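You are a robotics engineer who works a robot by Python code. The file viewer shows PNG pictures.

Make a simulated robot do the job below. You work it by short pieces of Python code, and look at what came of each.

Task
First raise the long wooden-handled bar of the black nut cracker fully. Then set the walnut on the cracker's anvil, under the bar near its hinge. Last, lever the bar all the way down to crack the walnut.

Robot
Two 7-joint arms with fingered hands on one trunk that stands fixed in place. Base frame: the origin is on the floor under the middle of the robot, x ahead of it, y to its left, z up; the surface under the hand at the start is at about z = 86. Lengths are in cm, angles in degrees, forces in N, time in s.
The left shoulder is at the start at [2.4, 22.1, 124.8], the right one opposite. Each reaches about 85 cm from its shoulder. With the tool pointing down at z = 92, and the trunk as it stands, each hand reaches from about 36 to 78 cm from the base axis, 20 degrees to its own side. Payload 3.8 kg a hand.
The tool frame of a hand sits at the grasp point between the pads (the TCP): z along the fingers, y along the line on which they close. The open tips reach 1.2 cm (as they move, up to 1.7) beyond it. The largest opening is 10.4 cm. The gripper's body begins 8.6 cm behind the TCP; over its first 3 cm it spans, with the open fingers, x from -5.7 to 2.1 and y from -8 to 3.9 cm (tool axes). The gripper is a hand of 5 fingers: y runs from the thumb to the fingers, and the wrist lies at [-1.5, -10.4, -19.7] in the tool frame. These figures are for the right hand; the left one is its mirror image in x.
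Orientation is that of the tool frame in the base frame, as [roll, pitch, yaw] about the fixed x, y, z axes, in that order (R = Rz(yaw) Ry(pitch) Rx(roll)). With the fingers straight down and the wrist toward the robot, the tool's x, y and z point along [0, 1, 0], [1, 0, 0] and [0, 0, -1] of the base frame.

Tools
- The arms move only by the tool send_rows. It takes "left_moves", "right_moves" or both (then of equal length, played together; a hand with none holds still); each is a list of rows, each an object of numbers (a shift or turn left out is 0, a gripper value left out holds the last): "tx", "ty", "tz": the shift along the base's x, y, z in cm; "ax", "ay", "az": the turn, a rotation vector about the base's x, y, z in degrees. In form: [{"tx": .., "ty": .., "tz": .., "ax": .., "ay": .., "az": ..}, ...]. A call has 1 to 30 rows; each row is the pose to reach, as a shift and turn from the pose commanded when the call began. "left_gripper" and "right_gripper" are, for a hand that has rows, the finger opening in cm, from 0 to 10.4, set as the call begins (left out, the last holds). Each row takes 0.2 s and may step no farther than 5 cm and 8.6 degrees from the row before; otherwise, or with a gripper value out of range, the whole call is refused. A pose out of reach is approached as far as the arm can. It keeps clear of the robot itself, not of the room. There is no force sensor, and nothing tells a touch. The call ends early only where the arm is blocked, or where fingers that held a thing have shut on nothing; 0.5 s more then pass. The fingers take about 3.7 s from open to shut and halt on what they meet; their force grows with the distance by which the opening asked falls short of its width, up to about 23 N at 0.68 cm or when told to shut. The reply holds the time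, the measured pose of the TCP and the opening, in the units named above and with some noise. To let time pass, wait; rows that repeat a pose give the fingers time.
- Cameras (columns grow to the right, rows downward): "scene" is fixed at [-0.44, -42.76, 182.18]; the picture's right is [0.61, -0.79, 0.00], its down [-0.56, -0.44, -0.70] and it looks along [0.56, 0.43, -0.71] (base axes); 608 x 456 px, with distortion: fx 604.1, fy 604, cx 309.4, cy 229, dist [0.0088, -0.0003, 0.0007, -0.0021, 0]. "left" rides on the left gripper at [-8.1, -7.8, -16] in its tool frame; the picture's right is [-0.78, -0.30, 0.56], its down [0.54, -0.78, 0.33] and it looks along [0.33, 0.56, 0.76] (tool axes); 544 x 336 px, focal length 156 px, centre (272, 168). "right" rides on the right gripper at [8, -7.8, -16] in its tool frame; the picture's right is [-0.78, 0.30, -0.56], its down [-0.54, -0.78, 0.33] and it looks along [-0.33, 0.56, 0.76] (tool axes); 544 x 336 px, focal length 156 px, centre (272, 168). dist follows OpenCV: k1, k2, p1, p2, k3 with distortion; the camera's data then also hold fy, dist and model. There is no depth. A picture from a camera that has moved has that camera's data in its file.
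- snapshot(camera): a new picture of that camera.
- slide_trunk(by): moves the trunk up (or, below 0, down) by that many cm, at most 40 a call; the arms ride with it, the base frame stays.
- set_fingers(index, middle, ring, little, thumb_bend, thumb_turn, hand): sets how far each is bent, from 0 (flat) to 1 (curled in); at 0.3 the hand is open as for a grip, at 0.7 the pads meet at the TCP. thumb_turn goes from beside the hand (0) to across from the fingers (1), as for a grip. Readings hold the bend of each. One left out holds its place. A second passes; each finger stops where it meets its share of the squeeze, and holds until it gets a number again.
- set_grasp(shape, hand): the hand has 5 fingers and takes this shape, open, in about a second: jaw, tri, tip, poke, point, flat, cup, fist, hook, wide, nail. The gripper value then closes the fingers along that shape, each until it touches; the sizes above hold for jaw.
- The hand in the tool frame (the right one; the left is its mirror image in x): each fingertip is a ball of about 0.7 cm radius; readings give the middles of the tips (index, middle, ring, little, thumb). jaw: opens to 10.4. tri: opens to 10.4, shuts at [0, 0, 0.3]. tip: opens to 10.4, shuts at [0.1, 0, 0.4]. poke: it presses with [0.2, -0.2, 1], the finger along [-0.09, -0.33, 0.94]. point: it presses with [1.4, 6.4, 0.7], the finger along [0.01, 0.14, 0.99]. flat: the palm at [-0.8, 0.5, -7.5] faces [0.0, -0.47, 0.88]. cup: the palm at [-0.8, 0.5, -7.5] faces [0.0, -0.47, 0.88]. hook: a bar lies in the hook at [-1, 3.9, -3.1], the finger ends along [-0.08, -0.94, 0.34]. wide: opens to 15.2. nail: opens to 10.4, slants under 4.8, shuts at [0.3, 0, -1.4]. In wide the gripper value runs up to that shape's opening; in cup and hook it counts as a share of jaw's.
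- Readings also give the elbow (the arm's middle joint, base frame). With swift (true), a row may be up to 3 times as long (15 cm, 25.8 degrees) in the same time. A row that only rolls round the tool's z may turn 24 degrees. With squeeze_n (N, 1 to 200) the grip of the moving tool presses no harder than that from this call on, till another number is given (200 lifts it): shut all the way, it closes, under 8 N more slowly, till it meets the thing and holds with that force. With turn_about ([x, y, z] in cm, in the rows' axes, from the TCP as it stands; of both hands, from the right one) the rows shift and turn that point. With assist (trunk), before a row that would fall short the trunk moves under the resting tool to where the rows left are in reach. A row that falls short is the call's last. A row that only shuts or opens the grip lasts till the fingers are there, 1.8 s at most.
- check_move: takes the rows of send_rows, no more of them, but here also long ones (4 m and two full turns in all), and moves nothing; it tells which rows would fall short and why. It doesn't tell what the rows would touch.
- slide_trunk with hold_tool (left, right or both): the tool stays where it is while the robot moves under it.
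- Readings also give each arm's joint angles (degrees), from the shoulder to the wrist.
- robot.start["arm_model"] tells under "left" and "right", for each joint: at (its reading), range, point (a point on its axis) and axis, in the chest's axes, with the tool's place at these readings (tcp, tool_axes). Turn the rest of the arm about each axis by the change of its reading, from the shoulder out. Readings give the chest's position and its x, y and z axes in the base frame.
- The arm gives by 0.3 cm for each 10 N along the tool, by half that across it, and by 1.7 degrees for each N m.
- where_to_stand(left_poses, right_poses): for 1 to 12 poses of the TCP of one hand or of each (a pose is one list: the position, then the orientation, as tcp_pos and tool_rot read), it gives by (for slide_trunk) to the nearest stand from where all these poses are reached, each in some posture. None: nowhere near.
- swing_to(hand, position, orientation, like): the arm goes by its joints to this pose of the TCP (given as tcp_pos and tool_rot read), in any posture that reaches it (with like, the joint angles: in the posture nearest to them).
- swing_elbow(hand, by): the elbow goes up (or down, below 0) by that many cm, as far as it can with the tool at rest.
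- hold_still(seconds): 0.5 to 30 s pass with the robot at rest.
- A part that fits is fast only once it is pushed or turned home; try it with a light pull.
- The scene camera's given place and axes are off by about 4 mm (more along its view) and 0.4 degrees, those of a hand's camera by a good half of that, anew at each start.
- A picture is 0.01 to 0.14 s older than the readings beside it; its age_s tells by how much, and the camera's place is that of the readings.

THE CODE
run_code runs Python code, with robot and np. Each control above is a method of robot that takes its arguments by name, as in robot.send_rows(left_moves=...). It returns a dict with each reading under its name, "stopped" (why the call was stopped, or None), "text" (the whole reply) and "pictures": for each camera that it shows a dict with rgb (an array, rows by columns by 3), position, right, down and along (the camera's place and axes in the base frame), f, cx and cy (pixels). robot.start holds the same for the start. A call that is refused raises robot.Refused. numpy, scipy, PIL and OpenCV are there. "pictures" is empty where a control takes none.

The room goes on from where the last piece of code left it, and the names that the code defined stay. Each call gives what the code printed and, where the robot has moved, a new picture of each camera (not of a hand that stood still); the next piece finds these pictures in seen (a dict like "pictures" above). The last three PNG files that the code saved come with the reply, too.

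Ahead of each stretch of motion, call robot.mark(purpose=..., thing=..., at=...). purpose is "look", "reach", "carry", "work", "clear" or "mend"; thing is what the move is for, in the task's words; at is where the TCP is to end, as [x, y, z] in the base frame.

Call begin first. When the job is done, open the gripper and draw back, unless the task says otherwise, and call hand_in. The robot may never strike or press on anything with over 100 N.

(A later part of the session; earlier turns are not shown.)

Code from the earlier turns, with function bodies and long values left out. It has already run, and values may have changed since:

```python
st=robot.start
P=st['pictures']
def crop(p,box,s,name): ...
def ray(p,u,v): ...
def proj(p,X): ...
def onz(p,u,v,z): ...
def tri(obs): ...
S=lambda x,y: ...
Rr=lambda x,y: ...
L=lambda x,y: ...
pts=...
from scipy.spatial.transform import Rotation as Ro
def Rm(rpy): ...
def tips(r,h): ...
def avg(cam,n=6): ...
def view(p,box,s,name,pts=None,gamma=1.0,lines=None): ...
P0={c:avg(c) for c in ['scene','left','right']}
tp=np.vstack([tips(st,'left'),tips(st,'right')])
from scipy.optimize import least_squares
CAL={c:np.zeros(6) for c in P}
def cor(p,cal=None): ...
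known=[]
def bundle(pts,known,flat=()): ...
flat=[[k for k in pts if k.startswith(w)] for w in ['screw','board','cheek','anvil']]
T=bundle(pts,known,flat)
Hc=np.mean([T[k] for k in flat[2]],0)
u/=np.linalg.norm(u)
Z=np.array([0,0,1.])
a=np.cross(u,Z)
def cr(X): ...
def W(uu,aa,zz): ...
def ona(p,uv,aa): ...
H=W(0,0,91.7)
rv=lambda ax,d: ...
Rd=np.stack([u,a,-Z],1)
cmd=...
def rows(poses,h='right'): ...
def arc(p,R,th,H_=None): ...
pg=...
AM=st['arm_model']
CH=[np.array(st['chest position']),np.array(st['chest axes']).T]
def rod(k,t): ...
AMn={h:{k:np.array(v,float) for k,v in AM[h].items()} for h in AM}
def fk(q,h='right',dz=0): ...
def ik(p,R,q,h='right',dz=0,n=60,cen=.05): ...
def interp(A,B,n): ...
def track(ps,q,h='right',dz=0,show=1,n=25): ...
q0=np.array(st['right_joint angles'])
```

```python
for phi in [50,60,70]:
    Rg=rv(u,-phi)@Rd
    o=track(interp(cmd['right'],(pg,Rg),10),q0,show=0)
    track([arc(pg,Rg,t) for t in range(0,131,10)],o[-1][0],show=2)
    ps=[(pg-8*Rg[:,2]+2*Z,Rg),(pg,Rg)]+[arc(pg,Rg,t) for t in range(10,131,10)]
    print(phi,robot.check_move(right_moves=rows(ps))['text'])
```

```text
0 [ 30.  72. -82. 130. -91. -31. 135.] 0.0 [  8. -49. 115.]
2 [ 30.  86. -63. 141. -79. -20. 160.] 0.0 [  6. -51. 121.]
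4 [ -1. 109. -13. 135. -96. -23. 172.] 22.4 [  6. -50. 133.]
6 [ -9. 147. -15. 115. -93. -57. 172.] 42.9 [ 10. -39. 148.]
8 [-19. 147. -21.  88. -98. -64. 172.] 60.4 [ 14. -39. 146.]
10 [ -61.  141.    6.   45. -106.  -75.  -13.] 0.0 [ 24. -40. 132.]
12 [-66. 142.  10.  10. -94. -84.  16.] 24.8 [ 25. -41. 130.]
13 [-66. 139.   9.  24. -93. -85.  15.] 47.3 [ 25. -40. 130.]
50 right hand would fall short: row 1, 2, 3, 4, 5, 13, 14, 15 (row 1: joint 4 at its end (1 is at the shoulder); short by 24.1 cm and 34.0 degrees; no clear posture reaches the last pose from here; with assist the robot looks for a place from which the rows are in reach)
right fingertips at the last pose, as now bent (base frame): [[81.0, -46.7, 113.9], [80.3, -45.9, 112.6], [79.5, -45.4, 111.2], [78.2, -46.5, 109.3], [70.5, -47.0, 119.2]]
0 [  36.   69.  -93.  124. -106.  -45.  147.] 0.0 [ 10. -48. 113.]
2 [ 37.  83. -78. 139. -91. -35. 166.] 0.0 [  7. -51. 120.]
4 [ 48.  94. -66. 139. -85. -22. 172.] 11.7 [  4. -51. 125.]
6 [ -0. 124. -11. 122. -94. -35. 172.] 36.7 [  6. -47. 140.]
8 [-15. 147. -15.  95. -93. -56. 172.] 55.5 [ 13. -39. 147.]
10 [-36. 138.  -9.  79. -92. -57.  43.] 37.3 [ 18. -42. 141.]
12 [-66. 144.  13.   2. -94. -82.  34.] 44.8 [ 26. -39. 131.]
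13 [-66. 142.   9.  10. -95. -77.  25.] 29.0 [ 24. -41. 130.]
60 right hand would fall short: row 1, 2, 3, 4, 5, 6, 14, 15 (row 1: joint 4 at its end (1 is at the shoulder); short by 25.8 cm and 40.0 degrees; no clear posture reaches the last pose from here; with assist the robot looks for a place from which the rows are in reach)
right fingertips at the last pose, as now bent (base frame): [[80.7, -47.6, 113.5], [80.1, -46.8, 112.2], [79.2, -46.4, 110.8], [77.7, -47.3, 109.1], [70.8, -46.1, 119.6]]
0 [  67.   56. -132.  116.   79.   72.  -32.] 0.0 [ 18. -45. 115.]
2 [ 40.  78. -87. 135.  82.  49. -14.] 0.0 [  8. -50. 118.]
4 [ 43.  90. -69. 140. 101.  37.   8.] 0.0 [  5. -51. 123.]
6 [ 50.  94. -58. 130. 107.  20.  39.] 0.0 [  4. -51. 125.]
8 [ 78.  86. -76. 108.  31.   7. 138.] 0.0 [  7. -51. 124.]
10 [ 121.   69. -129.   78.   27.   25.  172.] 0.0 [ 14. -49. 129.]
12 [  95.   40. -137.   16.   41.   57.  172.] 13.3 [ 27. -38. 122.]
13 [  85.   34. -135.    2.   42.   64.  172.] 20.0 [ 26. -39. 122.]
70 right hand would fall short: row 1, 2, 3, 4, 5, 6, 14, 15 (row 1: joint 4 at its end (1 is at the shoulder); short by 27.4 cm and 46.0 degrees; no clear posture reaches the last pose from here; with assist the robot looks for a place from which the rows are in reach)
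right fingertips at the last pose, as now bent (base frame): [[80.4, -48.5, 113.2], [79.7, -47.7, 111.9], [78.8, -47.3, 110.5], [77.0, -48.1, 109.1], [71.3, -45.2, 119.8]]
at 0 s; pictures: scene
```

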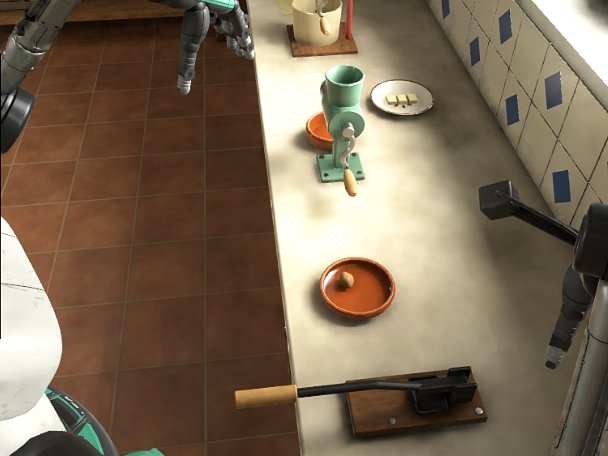

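```python
view(P0['right'],(60,170,340,336),5,'a.png',None,.7)
for uv in [(168,278),(225,252),(208,305),(180,330),(250,300),(252,212),(265,160),(80,250)]:
    print(uv,[cr(onz(cor(P0['right']),*uv,z)) for z in (86,100,110)])
wr=np.array([-1.5,-10.4,-19.7]);SH=np.array([2.49,-22.15,124.84])
from scipy.interpolate import CubicSpline
from scipy.spatial.transform import RotationSpline
def path(keys,step=3.5,ang=7.0,ease=True):
    d=[max(np.linalg.norm(B[0]-A[0])/step,np.degrees(Ro.from_matrix(B[1]@A[1].T).magnitude())/ang,1e-3) for A,B in zip(keys,keys[1:])]
    t=np.r_[0,np.cumsum(d)]
    from scipy.interpolate import PchipInterpolator
    ps=PchipInterpolator(t,[cr(k[0]) for k in keys])
    ws=PchipInterpolator(t,[Ro.from_matrix(k[1]@keys[-1][1].T).as_rotvec() for k in keys])
    tt=np.linspace(0,t[-1],400);p=ps(tt);R=Ro.from_rotvec(ws(tt))
    ds=np.maximum(np.linalg.norm(np.diff(p,axis=0),axis=1)/step,np.degrees((R[1:]*R[:-1].inv()).magnitude())/ang)
    s=np.r_[0,np.cumsum(ds)]
    if ease:
        v=np.minimum(1,np.minimum(np.sqrt((s[1:]+.15)/1.2),np.sqrt((s[-1]-s[1:]+.1)/1.8)));s=np.r_[0,np.cumsum(ds/v)]
    n=int(np.ceil(s[-1]));ti=np.interp(np.arange(1,n+1)/n*s[-1],s,tt)
    return [(W(*ps(x)),Ro.from_rotvec(ws(x)).as_matrix()@keys[-1][1]) for x in ti]
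print(cr(cmd['right'][0]))
for phi,psi in [(60,0),(60,15),(50,15),(55,10)]:
    Rg=rv(u,-phi)@Rd@rv([0,1,0],psi)
    mid=interp(cmd['right'],(pg,Rg),2)[0][1]
    ps=path([cmd['right'],(W(24,-4,114),mid),(pg-6*Rg[:,2]+1*Z,Rg),(pg,Rg)])
    print(phi,psi,len(ps),np.round([np.linalg.norm(p+R@wr-SH) for p,R in ps]),cr(pg+Rg@wr))
    o=track(ps,q0,show=0)
    track([arc(pg,Rg,t) for t in range(0,121,10)],o[-1][0],show=2)
    print(robot.check_move(right_moves=rows(ps[::-1][::2][::-1]+[arc(pg,Rg,t) for t in range(10,131,10)]))['text'],len(ps[::2]))
```

```text
(168, 278) [array([ 12.3 , -30.35,  86.  ]), array([ 12.36, -27.55, 100.  ]), array([ 12.4 , -25.54, 110.  ])]
(225, 252) [array([ -5.2 , -31.57,  86.  ]), array([ -1.28, -28.49, 100.  ]), array([  1.53, -26.3 , 110.  ])]
(208, 305) [array([  4.17, -43.45,  86.  ]), array([  6.03, -37.75, 100.  ]), array([  7.35, -33.67, 110.  ])]
(180, 330) [array([ 12.29, -44.57,  86.  ]), array([ 12.35, -38.62, 100.  ]), array([ 12.39, -34.37, 110.  ])]
(250, 300) [array([ -8.86, -50.63,  86.  ]), array([ -4.13, -43.35, 100.  ]), array([ -0.75, -38.14, 110.  ])]
(252, 212) [array([-20.64, -22.05,  86.  ]), array([-13.31, -21.08, 100.  ]), array([ -8.07, -20.38, 110.  ])]
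(265, 160) [array([-37.29,   0.13,  86.  ]), array([-26.27,  -3.79, 100.  ]), array([-18.41,  -6.6 , 110.  ])]
(80, 250) [array([ 27.8 , -14.38,  86.  ]), array([ 24.43, -15.1 , 100.  ]), array([ 22.03, -15.61, 110.  ])]
[  1.54 -17.8  133.47]
60 0 19 [46. 44. 41. 38. 35. 32. 29. 26. 23. 21. 19. 19. 20. 23. 26. 30. 32. 34.
 35.] [ 32.5  -22.26  94.99]
0 [  33.   69.  -90.  124. -107.  -44.  148.] 0.0 [  9. -48. 113.]
2 [ 36.  83. -77. 139. -92. -34. 166.] 0.0 [  7. -51. 120.]
4 [ 47.  94. -65. 139. -85. -22. 172.] 11.7 [  4. -51. 125.]
6 [ -0. 124. -11. 122. -94. -35. 172.] 36.7 [  6. -47. 140.]
8 [-15. 147. -15.  95. -93. -56. 172.] 55.5 [ 13. -39. 147.]
10 [-36. 138.  -9.  79. -92. -57.  43.] 37.3 [ 18. -42. 141.]
12 [-66. 144.  13.   2. -94. -82.  34.] 44.8 [ 26. -39. 131.]
right hand would fall short: row 5, 6, 7, 8, 9, 10, 11, 12, 13, 14, 15, 16, 17, 21, 22, 23 (row 5: joint 4 at its end (1 is at the shoulder); short by 2.3 cm and 3.0 degrees; no clear posture reaches the last pose from here; with assist the robot looks for a place from which the rows are in reach)
right fingertips at the last pose, as now bent (base frame): [[80.7, -47.6, 113.5], [80.1, -46.8, 112.2], [79.2, -46.4, 110.8], [77.7, -47.3, 109.1], [70.8, -46.1, 119.6]] 10
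60 15 20 [46. 44. 41. 39. 36. 33. 31. 28. 26. 23. 22. 22. 24. 26. 28. 32. 34. 36.
 37. 38.] [ 27.45 -21.34  94.46]
0 [ 22.  68. -72. 117.  43.  37.   7.] 0.0 [  8. -48. 112.]
2 [ 25.  79. -62. 129.  55.  34.  27.] 0.0 [  7. -50. 118.]
4 [ 32.  87. -54. 129.  61.  32.  58.] 0.0 [  6. -51. 122.]
6 [ 39.  86. -49. 117.  52.  28.  99.] 0.0 [  6. -51. 123.]
8 [ 64.  79. -67.  97.  32.  29. 143.] 0.0 [ 10. -50. 122.]
10 [  95.   66. -105.   67.   37.   41.  168.] 0.0 [ 17. -48. 125.]
12 [  89.   41. -126.   20.   53.   60.  172.] 13.6 [ 27. -37. 119.]
right hand would fall short: row 5, 6, 7, 8, 9, 10, 11, 12, 22, 23 (row 5: joint 4 at its end (1 is at the shoulder); short by 2.7 cm and 4.0 degrees; the last pose is in reach with the trunk moved by -20.0 cm; with assist the robot looks for a place from which the rows are in reach)
right fingertips at the last pose, as now bent (base frame): [[80.7, -47.8, 113.5], [80.2, -46.6, 112.4], [79.5, -45.8, 111.1], [77.9, -46.1, 109.2], [70.8, -46.1, 119.6]] 10
50 15 19 [46. 44. 42. 39. 36. 34. 31. 29. 26. 24. 23. 23. 24. 26. 29. 31. 33. 34.
 35.] [ 27.45 -20.96  98.17]
0 [ 27.  72. -74. 123.  50.  24.   5.] 0.0 [  8. -49. 115.]
2 [ 35.  83. -67. 131.  49.  23.  40.] 0.0 [  7. -51. 120.]
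4 [ 44.  88. -61. 127.  39.  26.  86.] 0.0 [  6. -51. 123.]
6 [ 55.  84. -61. 111.  24.  31. 129.] 0.0 [  8. -51. 123.]
8 [ 82.  75. -85.  87.  22.  41. 157.] 0.0 [ 13. -50. 123.]
10 [  98.   57. -115.   50.   40.   60.  172.] 1.0 [ 21. -45. 125.]
12 [  88.   44. -120.   24.   50.   67.  172.] 16.0 [ 27. -38. 119.]
right hand would fall short: row 6, 7, 8, 9, 10, 11, 21, 22, 23 (row 6: joint 4 at its end (1 is at the shoulder); short by 5.2 cm and 9.0 degrees; no clear posture reaches the last pose from here; with assist the robot looks for a place from which the rows are in reach)
right fingertips at the last pose, as now bent (base frame): [[81.0, -46.9, 113.9], [80.4, -45.7, 112.9], [79.6, -44.8, 111.5], [78.3, -45.3, 109.5], [70.5, -47.1, 119.2]] 10
55 10 19 [46. 44. 41. 39. 36. 33. 30. 27. 25. 23. 21. 21. 23. 25. 28. 31. 33. 34.
 35.] [ 29.1  -21.64  96.61]
0 [ 25.  71. -75. 123.  58.  31.  -9.] 0.0 [  8. -49. 114.]
2 [ 29.  83. -65. 134.  66.  27.  18.] 0.0 [  6. -51. 120.]
4 [ 37.  90. -56. 131.  59.  24.  62.] 0.0 [  5. -51. 124.]
6 [ 44.  88. -50. 116.  33.  24. 118.] 0.0 [  6. -51. 123.]
8 [ 77.  79. -78.  93.  18.  33. 157.] 0.0 [ 11. -50. 123.]
10 [ 102.   61. -115.   58.   34.   51.  172.] 0.5 [ 19. -46. 126.]
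12 [  85.   36. -125.    7.   50.   71.  172.] 13.8 [ 25. -40. 122.]
right hand would fall short: row 6, 7, 8, 9, 10, 11, 12, 13, 22, 23 (row 6: joint 4 at its end (1 is at the shoulder); short by 6.9 cm and 12.0 degrees; no clear posture reaches the last pose from here; with assist the robot looks for a place from which the rows are in reach)
right fingertips at the last pose, as now bent (base frame): [[80.9, -47.3, 113.7], [80.3, -46.2, 112.5], [79.5, -45.5, 111.2], [78.1, -46.1, 109.3], [70.6, -46.6, 119.4]] 10
at 0 s; pictures: scene, a.png
```

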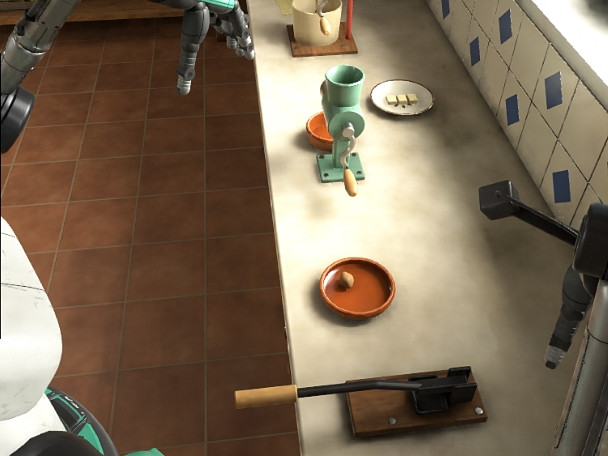

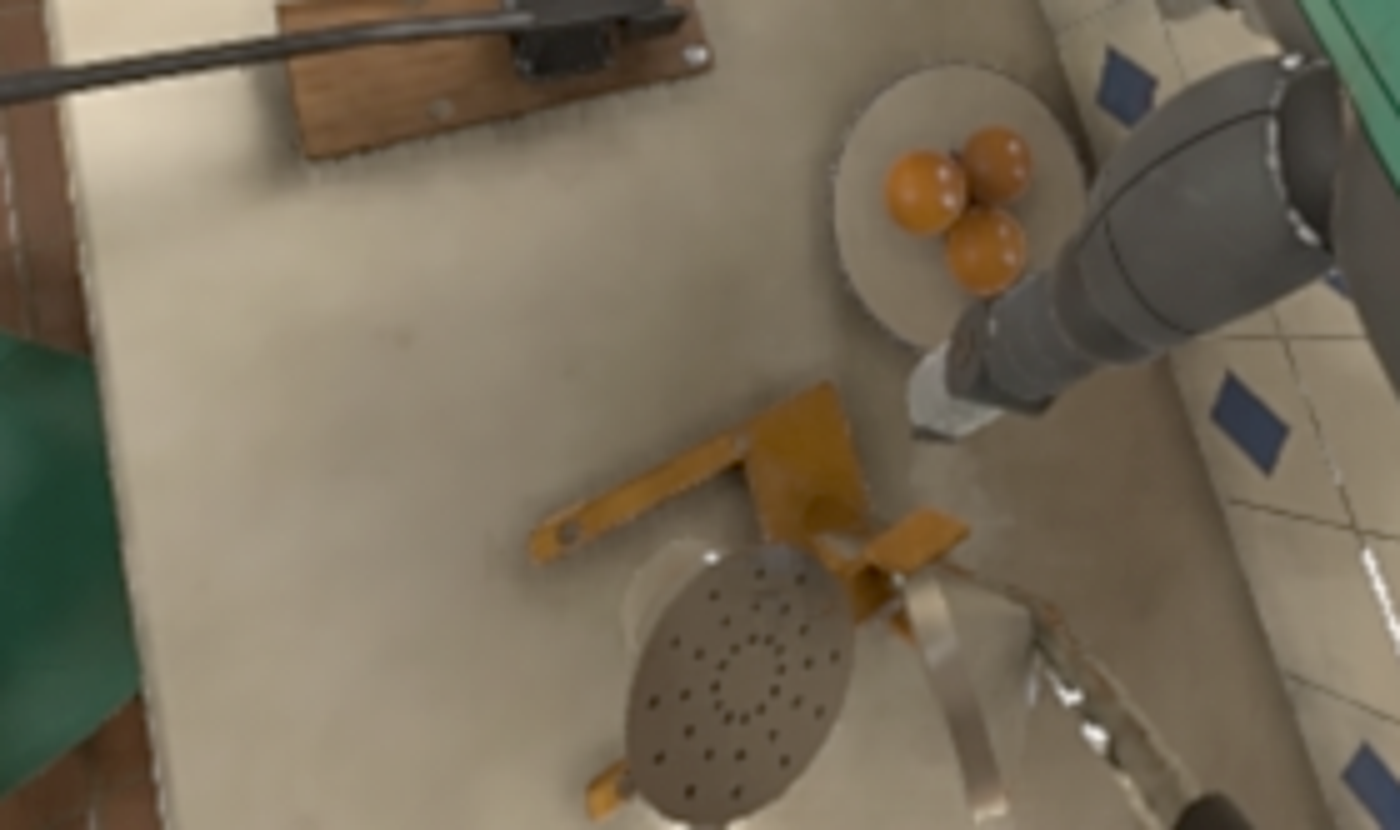

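```python
f5=lambda x,y:(60+x/5-.5,170+y/5-.5)
for xy in [(540,545),(740,440),(595,795),(828,382)]: print('foot',cr(onz(cor(P0['right']),*f5(*xy),87)))
for xy in [(745,680),(870,590),(960,570),(1045,610),(1090,700),(1180,810),(980,810),(1220,830)]:
    print(xy,[cr(ona(P0['right'],f5(*xy),aa)) for aa in (-35,-37.3)])
print([cr(ona(P0['right'],(300,332),aa)) for aa in (-35,-37.3)])
for phi,psi in [(60,15),(65,15),(70,20)]:
    Rg=rv(u,-phi)@Rd@rv([0,1,0],psi)
    pg=W(33.8,0,94.15)+.5*Rg[:,2]
    pre=pg-6*Rg[:,2]+1*Z
    w0=cmd['right'][0]+cmd['right'][1]@wr;w1=pre+Rg@wr
    ks=[(p-R@wr-u*3*np.sin(np.pi*(i+1)/5),R) for i,(p,R) in enumerate(interp((w0,cmd['right'][1]),(w1,Rg),5))]
    ps=path([cmd['right']]+ks+[(pg,Rg)])
    print(phi,psi,len(ps),np.round([np.linalg.norm(p+R@wr-SH) for p,R in ps]),cr(pg+Rg@wr),cr([k[0] for k in ks]))
    o=track(ps,q0,show=3)
    track([arc(pg,Rg,t) for t in range(0,121,10)],o[-1][0],show=2)
    print(robot.check_move(right_moves=rows(ps[::-1][::2][::-1]+[arc(pg,Rg,t) for t in range(10,131,10)]))['text'],len(ps[::2]))
```

```text
foot [ 12.44 -30.21  87.  ]
foot [  0.97 -30.21  87.  ]
foot [ 12.54 -43.58  87.  ]
foot [ -5.54 -29.46  87.  ]
(745, 680) [array([  6.9, -35. , 107.1]), array([  6.15, -37.3 , 101.5 ])]
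(870, 590) [array([  1.09, -35.  , 107.07]), array([ -0.43, -37.3 , 101.46])]
(960, 570) [array([ -1.8 , -35.  , 110.99]), array([ -3.71, -37.3 , 105.9 ])]
(1045, 610) [array([ -1.91, -35.  , 117.98]), array([ -3.83, -37.3 , 113.82])]
(1090, 700) [array([  0.12, -35.  , 123.51]), array([ -1.53, -37.3 , 120.09])]
(1180, 810) [array([  1.29, -35.  , 128.93]), array([ -0.2 , -37.3 , 126.22])]
(980, 810) [array([  4.34, -35.  , 123.48]), array([  3.25, -37.3 , 120.05])]
(1220, 830) [array([  1.15, -35.  , 130.23]), array([ -0.37, -37.3 , 127.7 ])]
[array([  1.04, -35.  , 129.52]), array([ -0.49, -37.3 , 126.89])]
60 15 19 [47. 44. 42. 40. 38. 36. 34. 33. 32. 31. 31. 31. 31. 32. 33. 35. 36. 37.
 38.] [ 27.38 -20.92  94.22] [[  4.54 -12.74 125.06]
 [  9.1   -8.63 117.59]
 [ 15.48  -5.78 110.77]
 [ 23.46  -4.4  104.29]
 [ 32.38  -4.6   97.81]]
0 [  92.   72.  -41.   95.   81. -100.   16.] 0.0 [ 13. -49. 127.]
3 [ 80.  90. -50. 112.  95. -65.  16.] 0.0 [  5. -51. 126.]
6 [ 72. 100. -63. 125. 104. -30.   4.] 0.0 [  1. -51. 127.]
9 [ 103.  102. -113.  132.  134.  -10.  -44.] 0.0 [ -1. -51. 123.]
12 [ 136.  116. -147.  134.  164.  -18. -100.] 15.5 [ -4. -49. 115.]
15 [ 134.  127. -147.  134.  164.  -31. -126.] 29.5 [ -8. -46. 112.]
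18 [ 139.  128. -147.  137.  164.  -24. -134.] 42.3 [ -7. -46. 111.]
0 [ 139.  128. -147.  137.  164.  -24. -134.] 42.3 [ -7. -46. 111.]
2 [ 146.  127. -147.  140.  164.  -20.  -99.] 31.4 [ -5. -46. 110.]
4 [ 157.  124. -147.  135.  164.  -17.  -61.] 23.9 [ -2. -47. 110.]
6 [ 169.  117. -147.  124.  164.  -17.  -30.] 24.9 [  2. -49. 113.]
8 [ 118.   76. -123.   81.  164.  -43.  -45.] 36.9 [ 11. -50. 128.]
10 [ 42.  40.  -1.  68. 119. -48.  37.] 0.0 [ 19. -41. 109.]
12 [ 80.  32.   7.   3. 101. -67.  27.] 2.0 [ 27. -38. 118.]
right hand would fall short: row 22, 23 (row 22: the arm is stretched; short by 1.9 cm and 3.0 degrees; the last pose is in reach with the trunk moved by -20.0 cm; with assist the robot looks for a place from which the rows are in reach)
right fingertips at the last pose, as now bent (base frame): [[80.8, -47.3, 113.6], [80.4, -46.1, 112.5], [79.6, -45.3, 111.2], [78.1, -45.7, 109.3], [71.0, -45.7, 119.7]] 10
65 15 19 [46. 44. 42. 40. 38. 36. 34. 33. 32. 31. 31. 31. 32. 33. 35. 36. 38. 39.
 39.] [ 27.38 -20.85  92.4 ] [[  4.42 -12.49 124.87]
 [  8.94  -8.24 117.32]
 [ 15.34  -5.41 110.49]
 [ 23.39  -4.24 103.99]
 [ 32.38  -4.81  97.4 ]]
0 [  92.   72.  -41.   95.   81. -100.   16.] 0.0 [ 13. -49. 127.]
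3 [ 79.  90. -49. 112.  95. -64.  16.] 0.0 [  5. -51. 126.]
6 [ 71. 100. -64. 125. 104. -27.   4.] 0.0 [  1. -51. 127.]
9 [ 119.  104. -130.  131.  139.  -10.  -52.] 0.0 [ -1. -51. 121.]
12 [ 139.  123. -147.  133.  161.  -22. -101.] 18.6 [ -6. -47. 112.]
15 [ 136.  137. -147.  131.  158.  -40. -121.] 29.8 [-11. -43. 109.]
18 [ 139.  135. -147.  133.  161.  -32. -130.] 41.6 [ -9. -44. 109.]
0 [ 139.  134. -147.  133.  162.  -32. -131.] 41.8 [ -9. -44. 109.]
2 [ 145.  134. -147.  139.  164.  -24. -102.] 31.9 [ -7. -44. 108.]
4 [ 157.  132. -147.  137.  159.  -17.  -60.] 24.7 [ -3. -45. 107.]
6 [ 169.  125. -147.  127.  158.  -14.  -26.] 24.2 [  1. -47. 109.]
8 [ 170.  108. -147.  109.  164.  -13.  -17.] 26.7 [  3. -50. 117.]
10 [ 41.  53. -17.  74. 139. -33.  31.] 0.0 [ 16. -45. 112.]
12 [ 70.  32.   4.  19. 102. -59.  36.] 0.0 [ 26. -38. 118.]
right hand would fall short: row 23 (row 23: the arm is stretched; short by 5.6 cm and 10.0 degrees; the last pose is in reach with the trunk moved by -15.0 cm; with assist the robot looks for a place from which the rows are in reach)
right fingertips at the last pose, as now bent (base frame): [[80.7, -47.8, 113.5], [80.3, -46.6, 112.3], [79.5, -45.8, 111.0], [77.9, -46.1, 109.2], [71.2, -45.2, 119.8]] 10
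70 20 19 [47. 44. 42. 40. 38. 36. 35. 34. 33. 33. 33. 34. 35. 36. 38. 39. 41. 42.
 42.] [ 25.82 -20.03  90.37] [[  4.29 -11.92 124.62]
 [  8.77  -7.35 117.  ]
 [ 15.15  -4.51 110.18]
 [ 23.13  -3.65 103.67]
 [ 31.92  -4.86  96.92]]
0 [  92.   72.  -41.   94.   81. -100.   16.] 0.0 [ 13. -49. 127.]
3 [ 78.  89. -49. 111.  96. -63.  16.] 0.0 [  5. -51. 126.]
6 [ 71.  99. -64. 123. 109. -26.  -1.] 0.0 [  1. -51. 127.]
9 [ 136.  104. -146.  127.  150.  -14.  -64.] 0.0 [ -0. -51. 119.]
12 [ 143.  124. -147.  129.  164.  -28. -105.] 22.3 [ -5. -47. 112.]
15 [ 143.  147. -147.  124.  148.  -53. -111.] 30.0 [-11. -40. 105.]
18 [ 145.  147. -147.  126.  145.  -47. -114.] 39.9 [-10. -39. 105.]
0 [ 145.  147. -147.  126.  145.  -47. -114.] 39.9 [-10. -39. 105.]
2 [ 148.  141. -147.  134.  161.  -34.  -98.] 33.0 [ -8. -42. 106.]
4 [ 158.  142. -147.  135.  158.  -23.  -63.] 26.8 [ -5. -41. 104.]
6 [ 170.  136. -147.  127.  151.  -16.  -25.] 25.1 [  0. -43. 105.]
8 [ 170.  120. -147.  111.  164.  -11.  -12.] 24.7 [  2. -48. 111.]
10 [ 170.  101. -147.   95.  164.   -8.   -9.] 37.1 [  4. -51. 120.]
12 [ 56.  39. -13.  43. 122. -41.  46.] 0.0 [ 23. -40. 113.]
right hand would fall short: row 23 (row 23: the arm is stretched; short by 2.4 cm and 4.0 degrees; the last pose is in reach with the trunk moved by -5.0 cm; with assist the robot looks for a place from which the rows are in reach)
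right fingertips at the last pose, as now bent (base frame): [[80.5, -48.3, 113.3], [80.2, -47.1, 112.2], [79.5, -46.1, 110.9], [77.8, -46.2, 109.2], [71.5, -44.9, 119.9]] 10
at 0 s; pictures: scene
```

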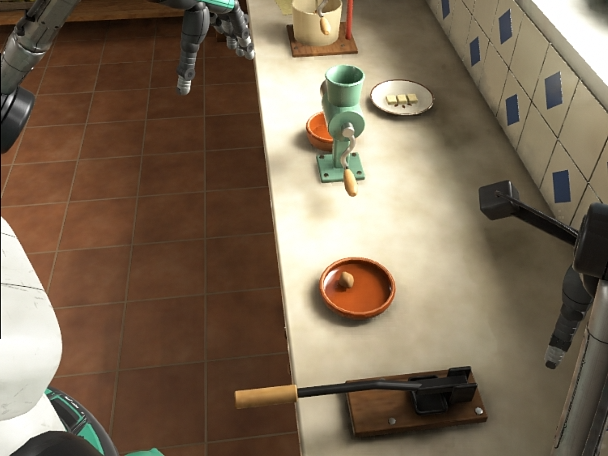

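```python
LOG=[]
def go(ps,h='right',grip=None,**kw):
    k={h+'_moves':rows(ps,h)}
    if grip is not None:k[h+'_gripper']=grip
    r=robot.send_rows(**k,**kw);LOG.append(r)
    cmd[h]=ps[-1];rep(r,h)
    if r['stopped'] or 'short' in r['text']: print(r['text'])
    return r
def rep(r,h='right'):
    p=np.array(r[h+'_tcp_pos']);R=Rm(r[h+'_tool_rot'])
    print('t',r['clock'],r['stopped'],'tcp(uaz)',cr(p),'err',cr(p)-cr(cmd[h][0]),'roterr',np.degrees(Ro.from_matrix(R@cmd[h][1].T).as_rotvec())@np.stack([u,a,Z],1),'w',r[h+'_gripper_width'])
    print('  q',r[h+'_joint angles'],'elbow',cr(r[h+'_elbow']),'\n  tips',r[h+'_fingertips'],r[h+'_bend'])
def shot(c,n=4):
    p=avg(c,n);p['cam']=c;return p
Rg=rv(u,-60)@Rd@rv([0,1,0],15)
pg=W(33.8,0,94.15)+.5*Rg[:,2]
pre=pg-6*Rg[:,2]+1*Z
w0=cmd['right'][0]+cmd['right'][1]@wr;w1=pre+Rg@wr
ks=[(p-R@wr-u*3*np.sin(np.pi*(i+1)/5)*(.3 if i==0 else 1),R) for i,(p,R) in enumerate(interp((w0,cmd['right'][1]),(w1,Rg),5))]
ps=path([cmd['right']]+ks+[(pg,Rg)])
print(cr([p+R@wr for p,R in ps]))
t=robot.check_move(right_moves=rows(ps+[arc(pg,Rg,t) for t in range(10,101,10)]))['text'];print(t)
if 'fall short' not in t or 'no row' in t:
    robot.mark(purpose='reach',thing='wooden handle of the nut cracker bar',at=pg.tolist())
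    r=go(ps,grip=7.5)
```

```text
[[  8.52 -26.15 151.32]
 [  9.5  -26.13 148.19]
 [ 10.4  -26.14 144.67]
 [ 11.12 -26.15 140.96]
 [ 11.55 -26.12 137.01]
 [ 11.93 -26.09 132.9 ]
 [ 12.71 -26.1  128.86]
 [ 13.92 -26.05 125.1 ]
 [ 15.3  -26.03 121.45]
 [ 16.69 -26.06 117.77]
 [ 18.19 -25.98 114.22]
 [ 19.75 -25.95 110.74]
 [ 21.31 -26.08 107.27]
 [ 22.89 -26.14 103.88]
 [ 24.5  -26.03 100.58]
 [ 26.18 -25.76  97.51]
 [ 27.04 -23.64  95.76]
 [ 27.32 -21.91  94.77]
 [ 27.38 -20.92  94.22]]
every row is in reach
right fingertips at the last pose, as now bent (base frame): [[70.5, -37.0, 124.6], [70.5, -36.3, 123.0], [70.3, -36.0, 121.3], [69.5, -37.1, 119.3], [59.2, -34.0, 125.7]]
t 4.3 None tcp(uaz) [33.92  0.52 93.91] err [-0.01  0.1   0.  ] roterr [ 0.02 -0.14 -0.19] w 7.69
  q [-24.2, 12.7, -0.3, 116.1, 112.1, -52.0, -90.7] elbow [ 48.84 -45.86  98.35] 
  tips [[0.55, 4.53, 0.41], [-1.06, 4.52, 0.39], [-2.76, 4.46, -0.02], [-4.17, 4.6, -1.44], [-0.05, -4.49, 0.3]] [0.41, 0.41, 0.41, 0.42, 0.4, 0.99]
at 4 s; pictures: scene, right
```

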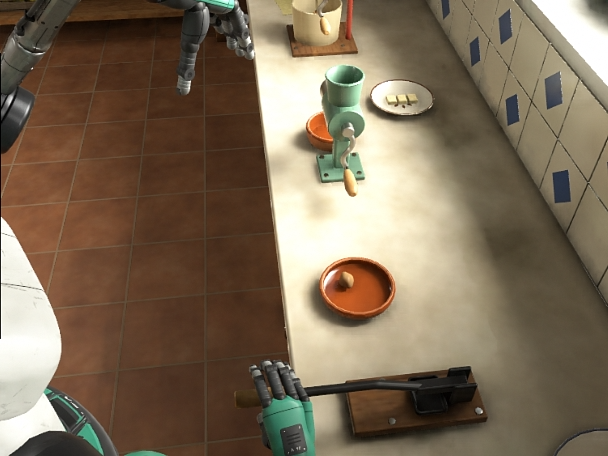

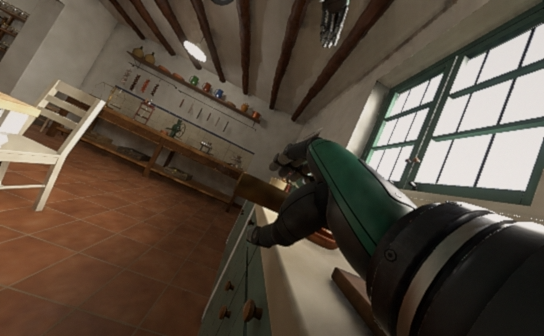

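```python
P1={c:shot(c) for c in ['scene','right','left']}
def barpts(th=0,H_=None):
    B=[W(0,0,91.6),W(7.3,0,91.5),W(14.85,0,93.88),W(28,0,94.07),W(37.7,0,94.23)]
    return np.array([arc(b,np.eye(3),th,H_)[0] for b in B])
ring=lambda uu,zz,r_:np.array([W(uu,r_*np.cos(t),zz+r_*np.sin(t)) for t in np.linspace(0,2*np.pi,30)])
ln=[barpts(),ring(37.7,94.23,1.4),ring(28,94.07,1.4)]
view(cor(P1['right']),(210,120,370,280),6,'a.png',tips(r,'right'),.5,ln)
view(cor(P1['scene']),(220,345,340,456),8,'b.png',tips(r,'right'),.6,ln)
view(cor(P1['left']),(390,110,544,300),5,'c.png',tips(r,'right'),.7,ln)
```

```text
at 4 s; pictures: a.png, b.png, c.png
```

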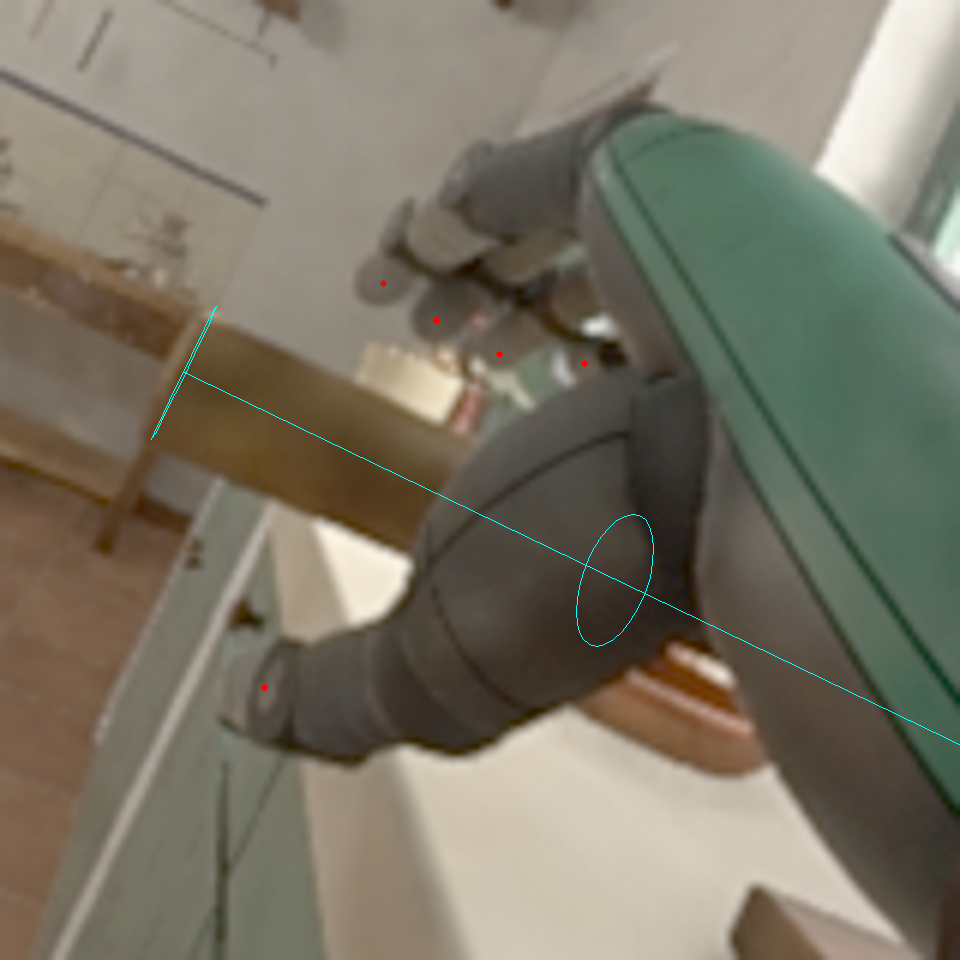

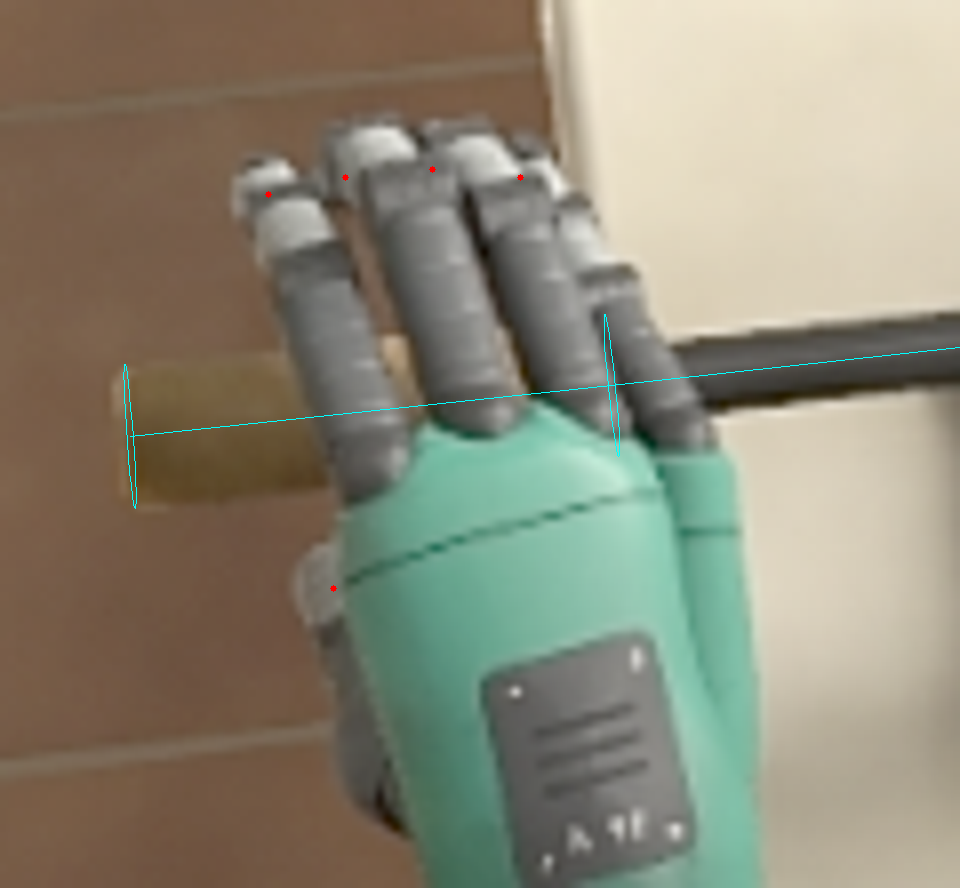

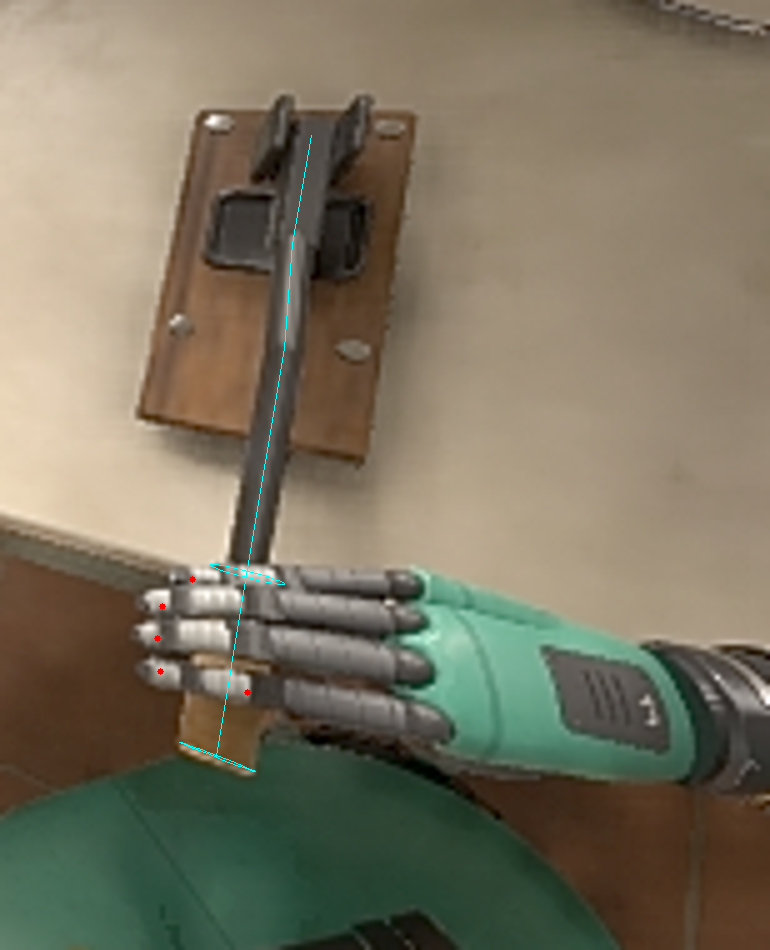

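```python
H=W(0,0,91.6)
def angs(t0,t1,step=5.0):
    n=max(2,int(np.ceil(abs(t1-t0)/step*1.3)));s=np.arange(1,n+1)/n
    return t0+(t1-t0)*(.45*s+.55*(1-np.cos(np.pi*s))/2)
r=go([(pg,Rg)],grip=0,squeeze_n=16)
if 2.0<r['right_gripper_width']<3.3:
    robot.mark(purpose='work',thing='raise the long wooden-handled bar',at=arc(pg,Rg,52)[0].tolist())
    r=go([arc(pg,Rg,t) for t in angs(0,52)])
    P2={c:shot(c) for c in ['scene','right','left']}
    view(cor(P2['scene']),(300,220,520,440),5,'a.png',tips(r,'right'),.6,[barpts(52)])
    view(cor(P2['left']),(390,60,544,260),5,'b.png',tips(r,'right'),.7,[barpts(52)])
```

```text
t 7.2 None tcp(uaz) [33.82  0.6  93.9 ] err [-0.11  0.18 -0.01] roterr [ 0.19 -0.29 -0.06] w 1.2
  q [-24.1, 12.7, -0.4, 116.1, 112.0, -52.0, -90.7] elbow [ 48.49 -45.66  98.16] 
  tips [[0.59, 1.28, 0.54], [-1.11, 0.96, 0.43], [-2.73, 0.82, 0.03], [-4.35, 1.52, -1.21], [-0.03, -1.88, 0.27]] [0.65, 0.68, 0.69, 0.66, 0.62, 1.0]
at 7 s; pictures: scene, right
```

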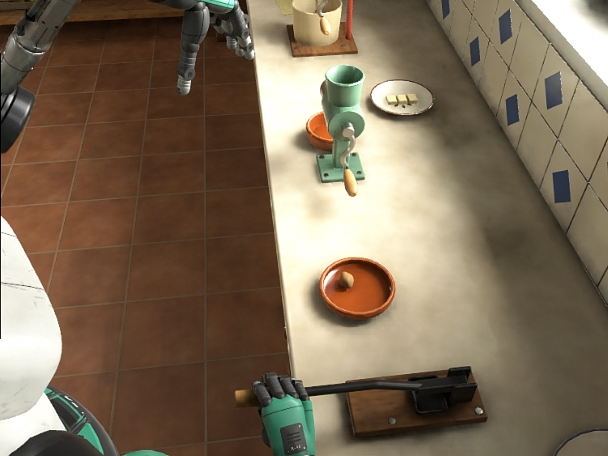

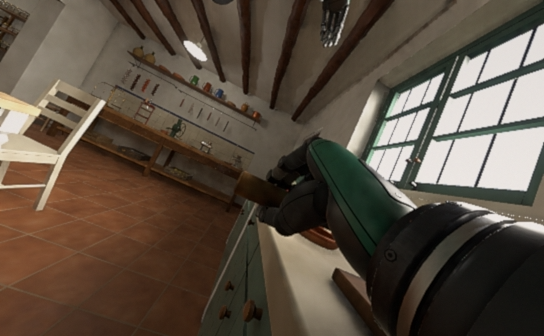

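```python
robot.mark(purpose='work',thing='raise the long wooden-handled bar',at=arc(pg,Rg,52)[0].tolist())
r=go([arc(pg,Rg,t) for t in angs(0,52)])
P2={c:shot(c) for c in ['scene','right','left']}
view(cor(P2['scene']),(300,220,520,440),5,'a.png',tips(r,'right'),.6,[barpts(52)])
view(cor(P2['left']),(390,60,544,260),5,'b.png',tips(r,'right'),.7,[barpts(52)])
```

```text
t 10.4 None tcp(uaz) [ 19.14   0.57 119.64] err [ 0.07  0.15 -0.12] roterr [ 0.14 -0.31 -0.  ] w 1.08
  q [-1.6, 41.4, 7.7, 122.9, 121.5, -29.1, -4.9] elbow [ 31.05 -46.9  102.94] 
  tips [[0.7, 1.26, 0.41], [-1.11, 0.96, 0.43], [-2.74, 0.66, 0.16], [-4.35, 1.52, -1.21], [-0.03, -1.88, 0.27]] [0.65, 0.68, 0.7, 0.66, 0.62, 1.0]
at 10 s; pictures: scene, right, a.png, b.png
```

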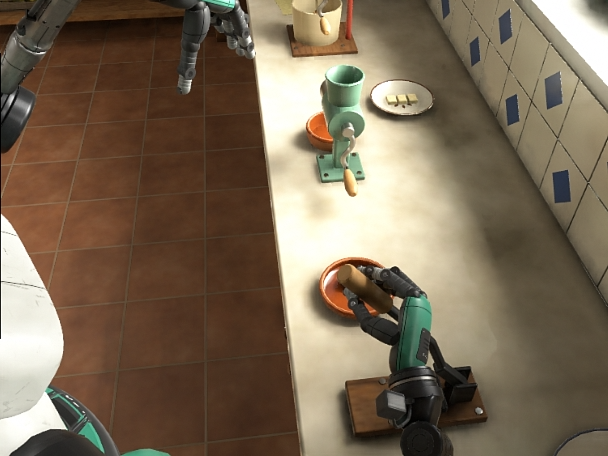

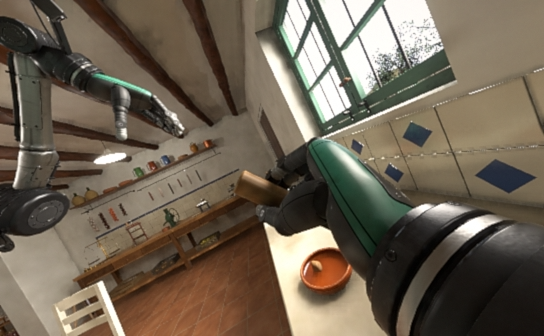

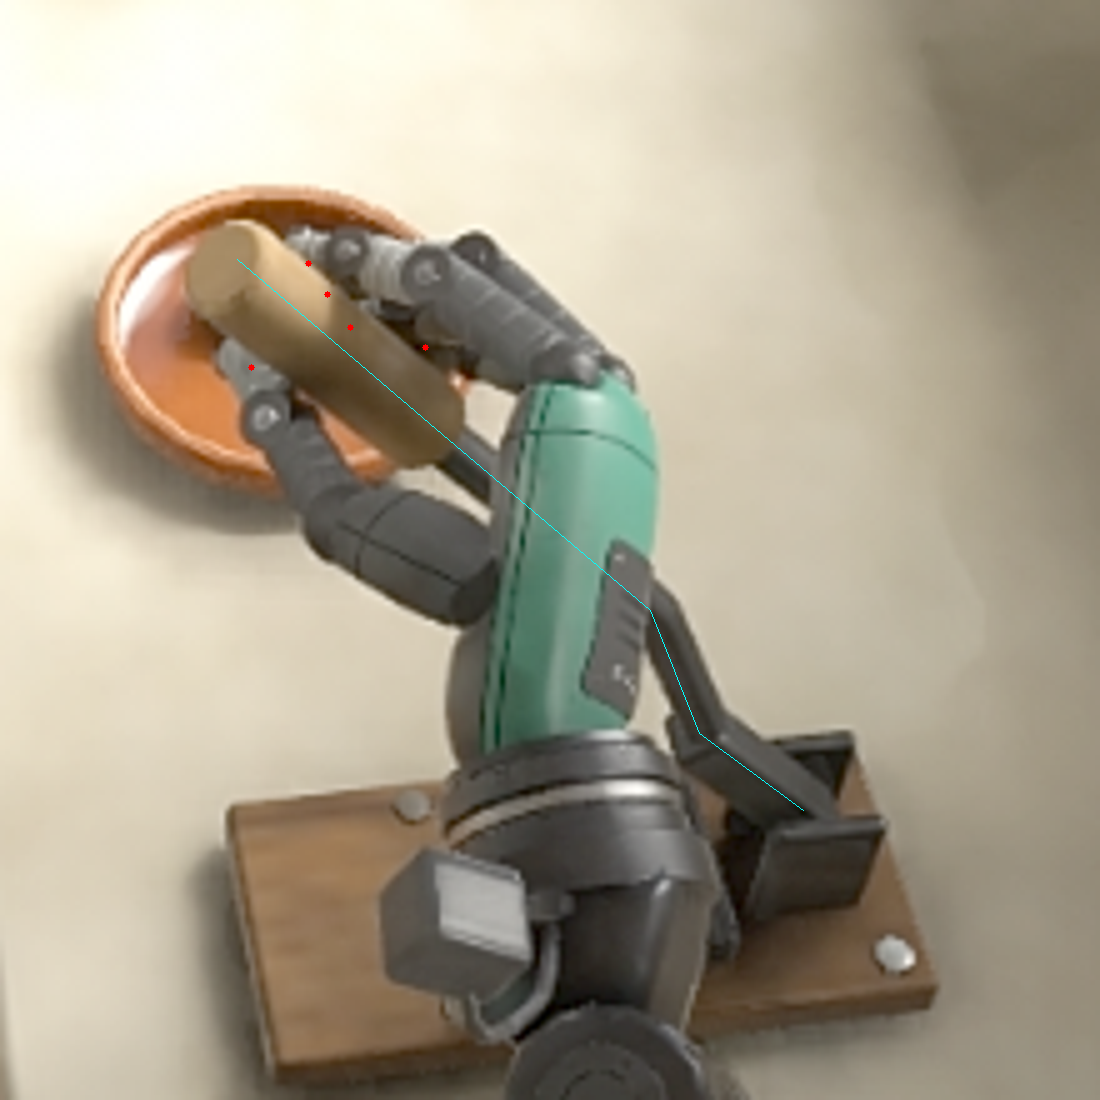

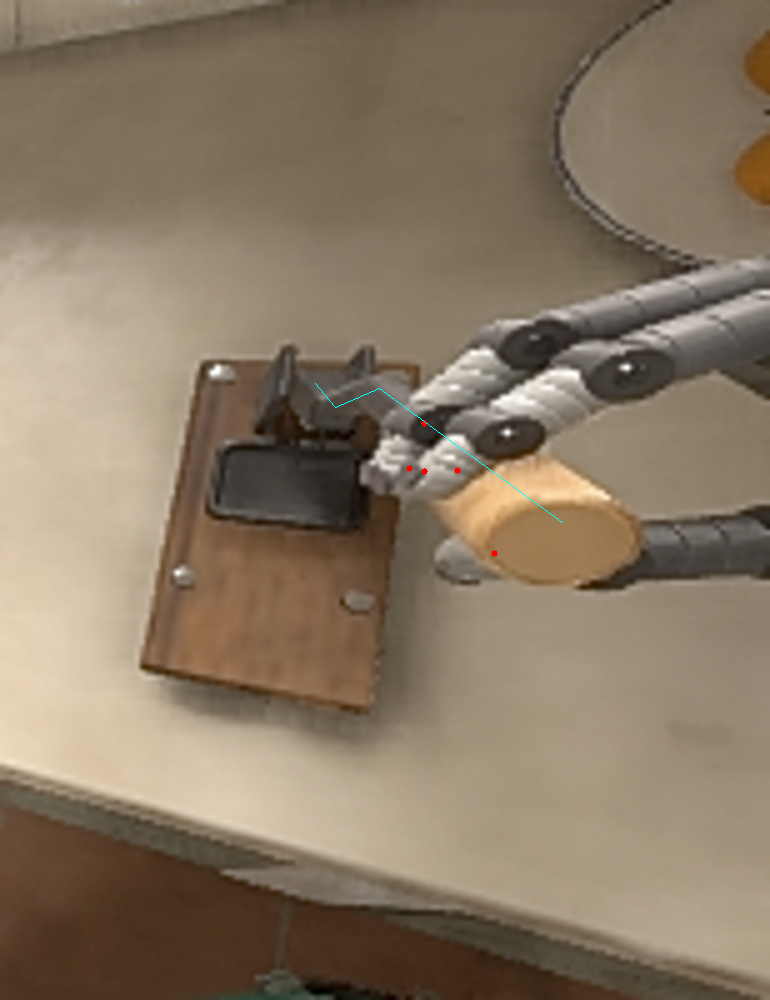

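```python
def tang(th): return rv(a,th)@Z
th=52
robot.mark(purpose='work',thing='raise the long wooden-handled bar fully',at=arc(pg,Rg,84)[0].tolist())
def raise_to(tmax,step=4):
    global th,r
    while th<tmax:
        r=go([arc(pg,Rg,th+step/2),arc(pg,Rg,th+step)]);th+=step
        e=(np.array(r['right_tcp_pos'])-cmd['right'][0])@tang(th);ty=r['right_fingertips'][4][1]
        print('==',th,round(e,2),ty)
        if r['stopped'] or e<-.3 or ty<-2.1: break
raise_to(84)
P3={c:shot(c) for c in ['scene','right','left']}
view(cor(P3['scene']),(388,190,608,440),4,'a.png',tips(r,'right'),.6,[barpts(th)])
view(cor(P3['left']),(390,40,544,240),5,'b.png',tips(r,'right'),.7,[barpts(th)])
```

```text
t 11.2 None tcp(uaz) [ 17.12   0.5  120.9 ] err [ 0.06  0.08 -0.12] roterr [ 0.01 -0.26  0.12] w 1.08
  q [1.4, 43.1, 7.5, 120.1, 123.1, -29.1, -0.5] elbow [ 29.74 -46.76 103.41] 
  tips [[0.7, 1.26, 0.41], [-1.11, 0.96, 0.43], [-2.74, 0.66, 0.16], [-4.33, 1.48, -1.23], [-0.03, -1.88, 0.27]] [0.65, 0.68, 0.7, 0.66, 0.63, 1.0]
== 56 -0.12 -1.88
t 12.0 None tcp(uaz) [ 15.04   0.64 121.89] err [ 0.08  0.22 -0.25] roterr [ 0.05 -0.17  0.2 ] w 1.08
  q [4.8, 45.0, 6.7, 116.8, 124.5, -29.3, 4.0] elbow [ 28.1  -46.27 104.31] 
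  tips [[0.73, 1.16, 0.42], [-1.02, 0.91, 0.38], [-2.76, 0.75, 0.04], [-4.33, 1.48, -1.23], [-0.03, -1.88, 0.27]] [0.65, 0.68, 0.7, 0.66, 0.63, 1.0]
== 60 -0.19 -1.88
t 12.8 None tcp(uaz) [ 12.95   0.66 123.09] err [ 0.15  0.24 -0.02] roterr [-0.19 -0.3   0.2 ] w 0.97
  q [8.2, 46.5, 5.6, 113.4, 125.8, -29.3, 8.0] elbow [ 27.19 -45.9  105.23] 
  tips [[0.43, 1.12, 0.4], [-1.02, 0.91, 0.38], [-2.76, 0.75, 0.04], [-4.33, 1.48, -1.23], [0.04, -1.68, 0.27]] [0.66, 0.69, 0.7, 0.67, 0.63, 1.0]
== 64 -0.14 -1.68
t 13.7 None tcp(uaz) [ 10.64   0.68 123.85] err [ 0.07  0.26 -0.07] roterr [ 0.15 -0.33  0.01] w 0.96
  q [11.4, 47.9, 4.4, 109.8, 127.0, -29.8, 11.7] elbow [ 26.62 -45.42 105.8 ] 
  tips [[0.43, 1.12, 0.4], [-1.02, 0.91, 0.38], [-2.76, 0.75, 0.04], [-4.33, 1.48, -1.23], [0.04, -1.68, 0.27]] [0.66, 0.69, 0.7, 0.67, 0.63, 1.0]
== 68 -0.09 -1.68
t 14.6 None tcp(uaz) [  8.49   0.79 124.51] err [ 0.2   0.37 -0.07] roterr [-0.11 -0.12  0.12] w 0.89
  q [14.7, 48.5, 3.1, 105.9, 128.3, -30.7, 15.0] elbow [ 25.55 -44.9  106.36] 
  tips [[0.48, 1.19, 0.49], [-1.1, 0.81, 0.35], [-2.82, 0.6, -0.02], [-4.37, 1.39, -1.27], [0.04, -1.68, 0.27]] [0.65, 0.69, 0.7, 0.66, 0.64, 1.0]
== 72 -0.21 -1.68
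t 15.7 None tcp(uaz) [  6.15   0.75 124.95] err [ 0.18  0.33 -0.13] roterr [-0.09 -0.25  0.16] w 0.97
  q [18.4, 49.9, 0.6, 101.5, 131.2, -31.3, 16.8] elbow [ 24.01 -44.26 107.12] 
  tips [[0.45, 1.23, 0.39], [-1.13, 0.83, 0.28], [-2.82, 0.6, -0.02], [-4.29, 1.42, -1.19], [-0.01, -1.59, 0.27]] [0.66, 0.7, 0.7, 0.66, 0.64, 1.0]
== 76 -0.2 -1.59
t 16.5 None tcp(uaz) [  3.95   0.73 125.4 ] err [ 0.33  0.32 -0.01] roterr [ 0.   -0.22  0.31] w 0.97
  q [22.1, 50.4, -1.4, 97.0, 131.9, -32.6, 19.9] elbow [ 23.7  -43.68 108.33] 
  tips [[0.45, 1.23, 0.39], [-1.13, 0.83, 0.28], [-2.82, 0.6, -0.02], [-4.29, 1.42, -1.19], [-0.01, -1.59, 0.27]] [0.66, 0.7, 0.7, 0.67, 0.64, 1.0]
== 80 -0.33 -1.59
at 16 s; pictures: scene, right, a.png, b.png
```

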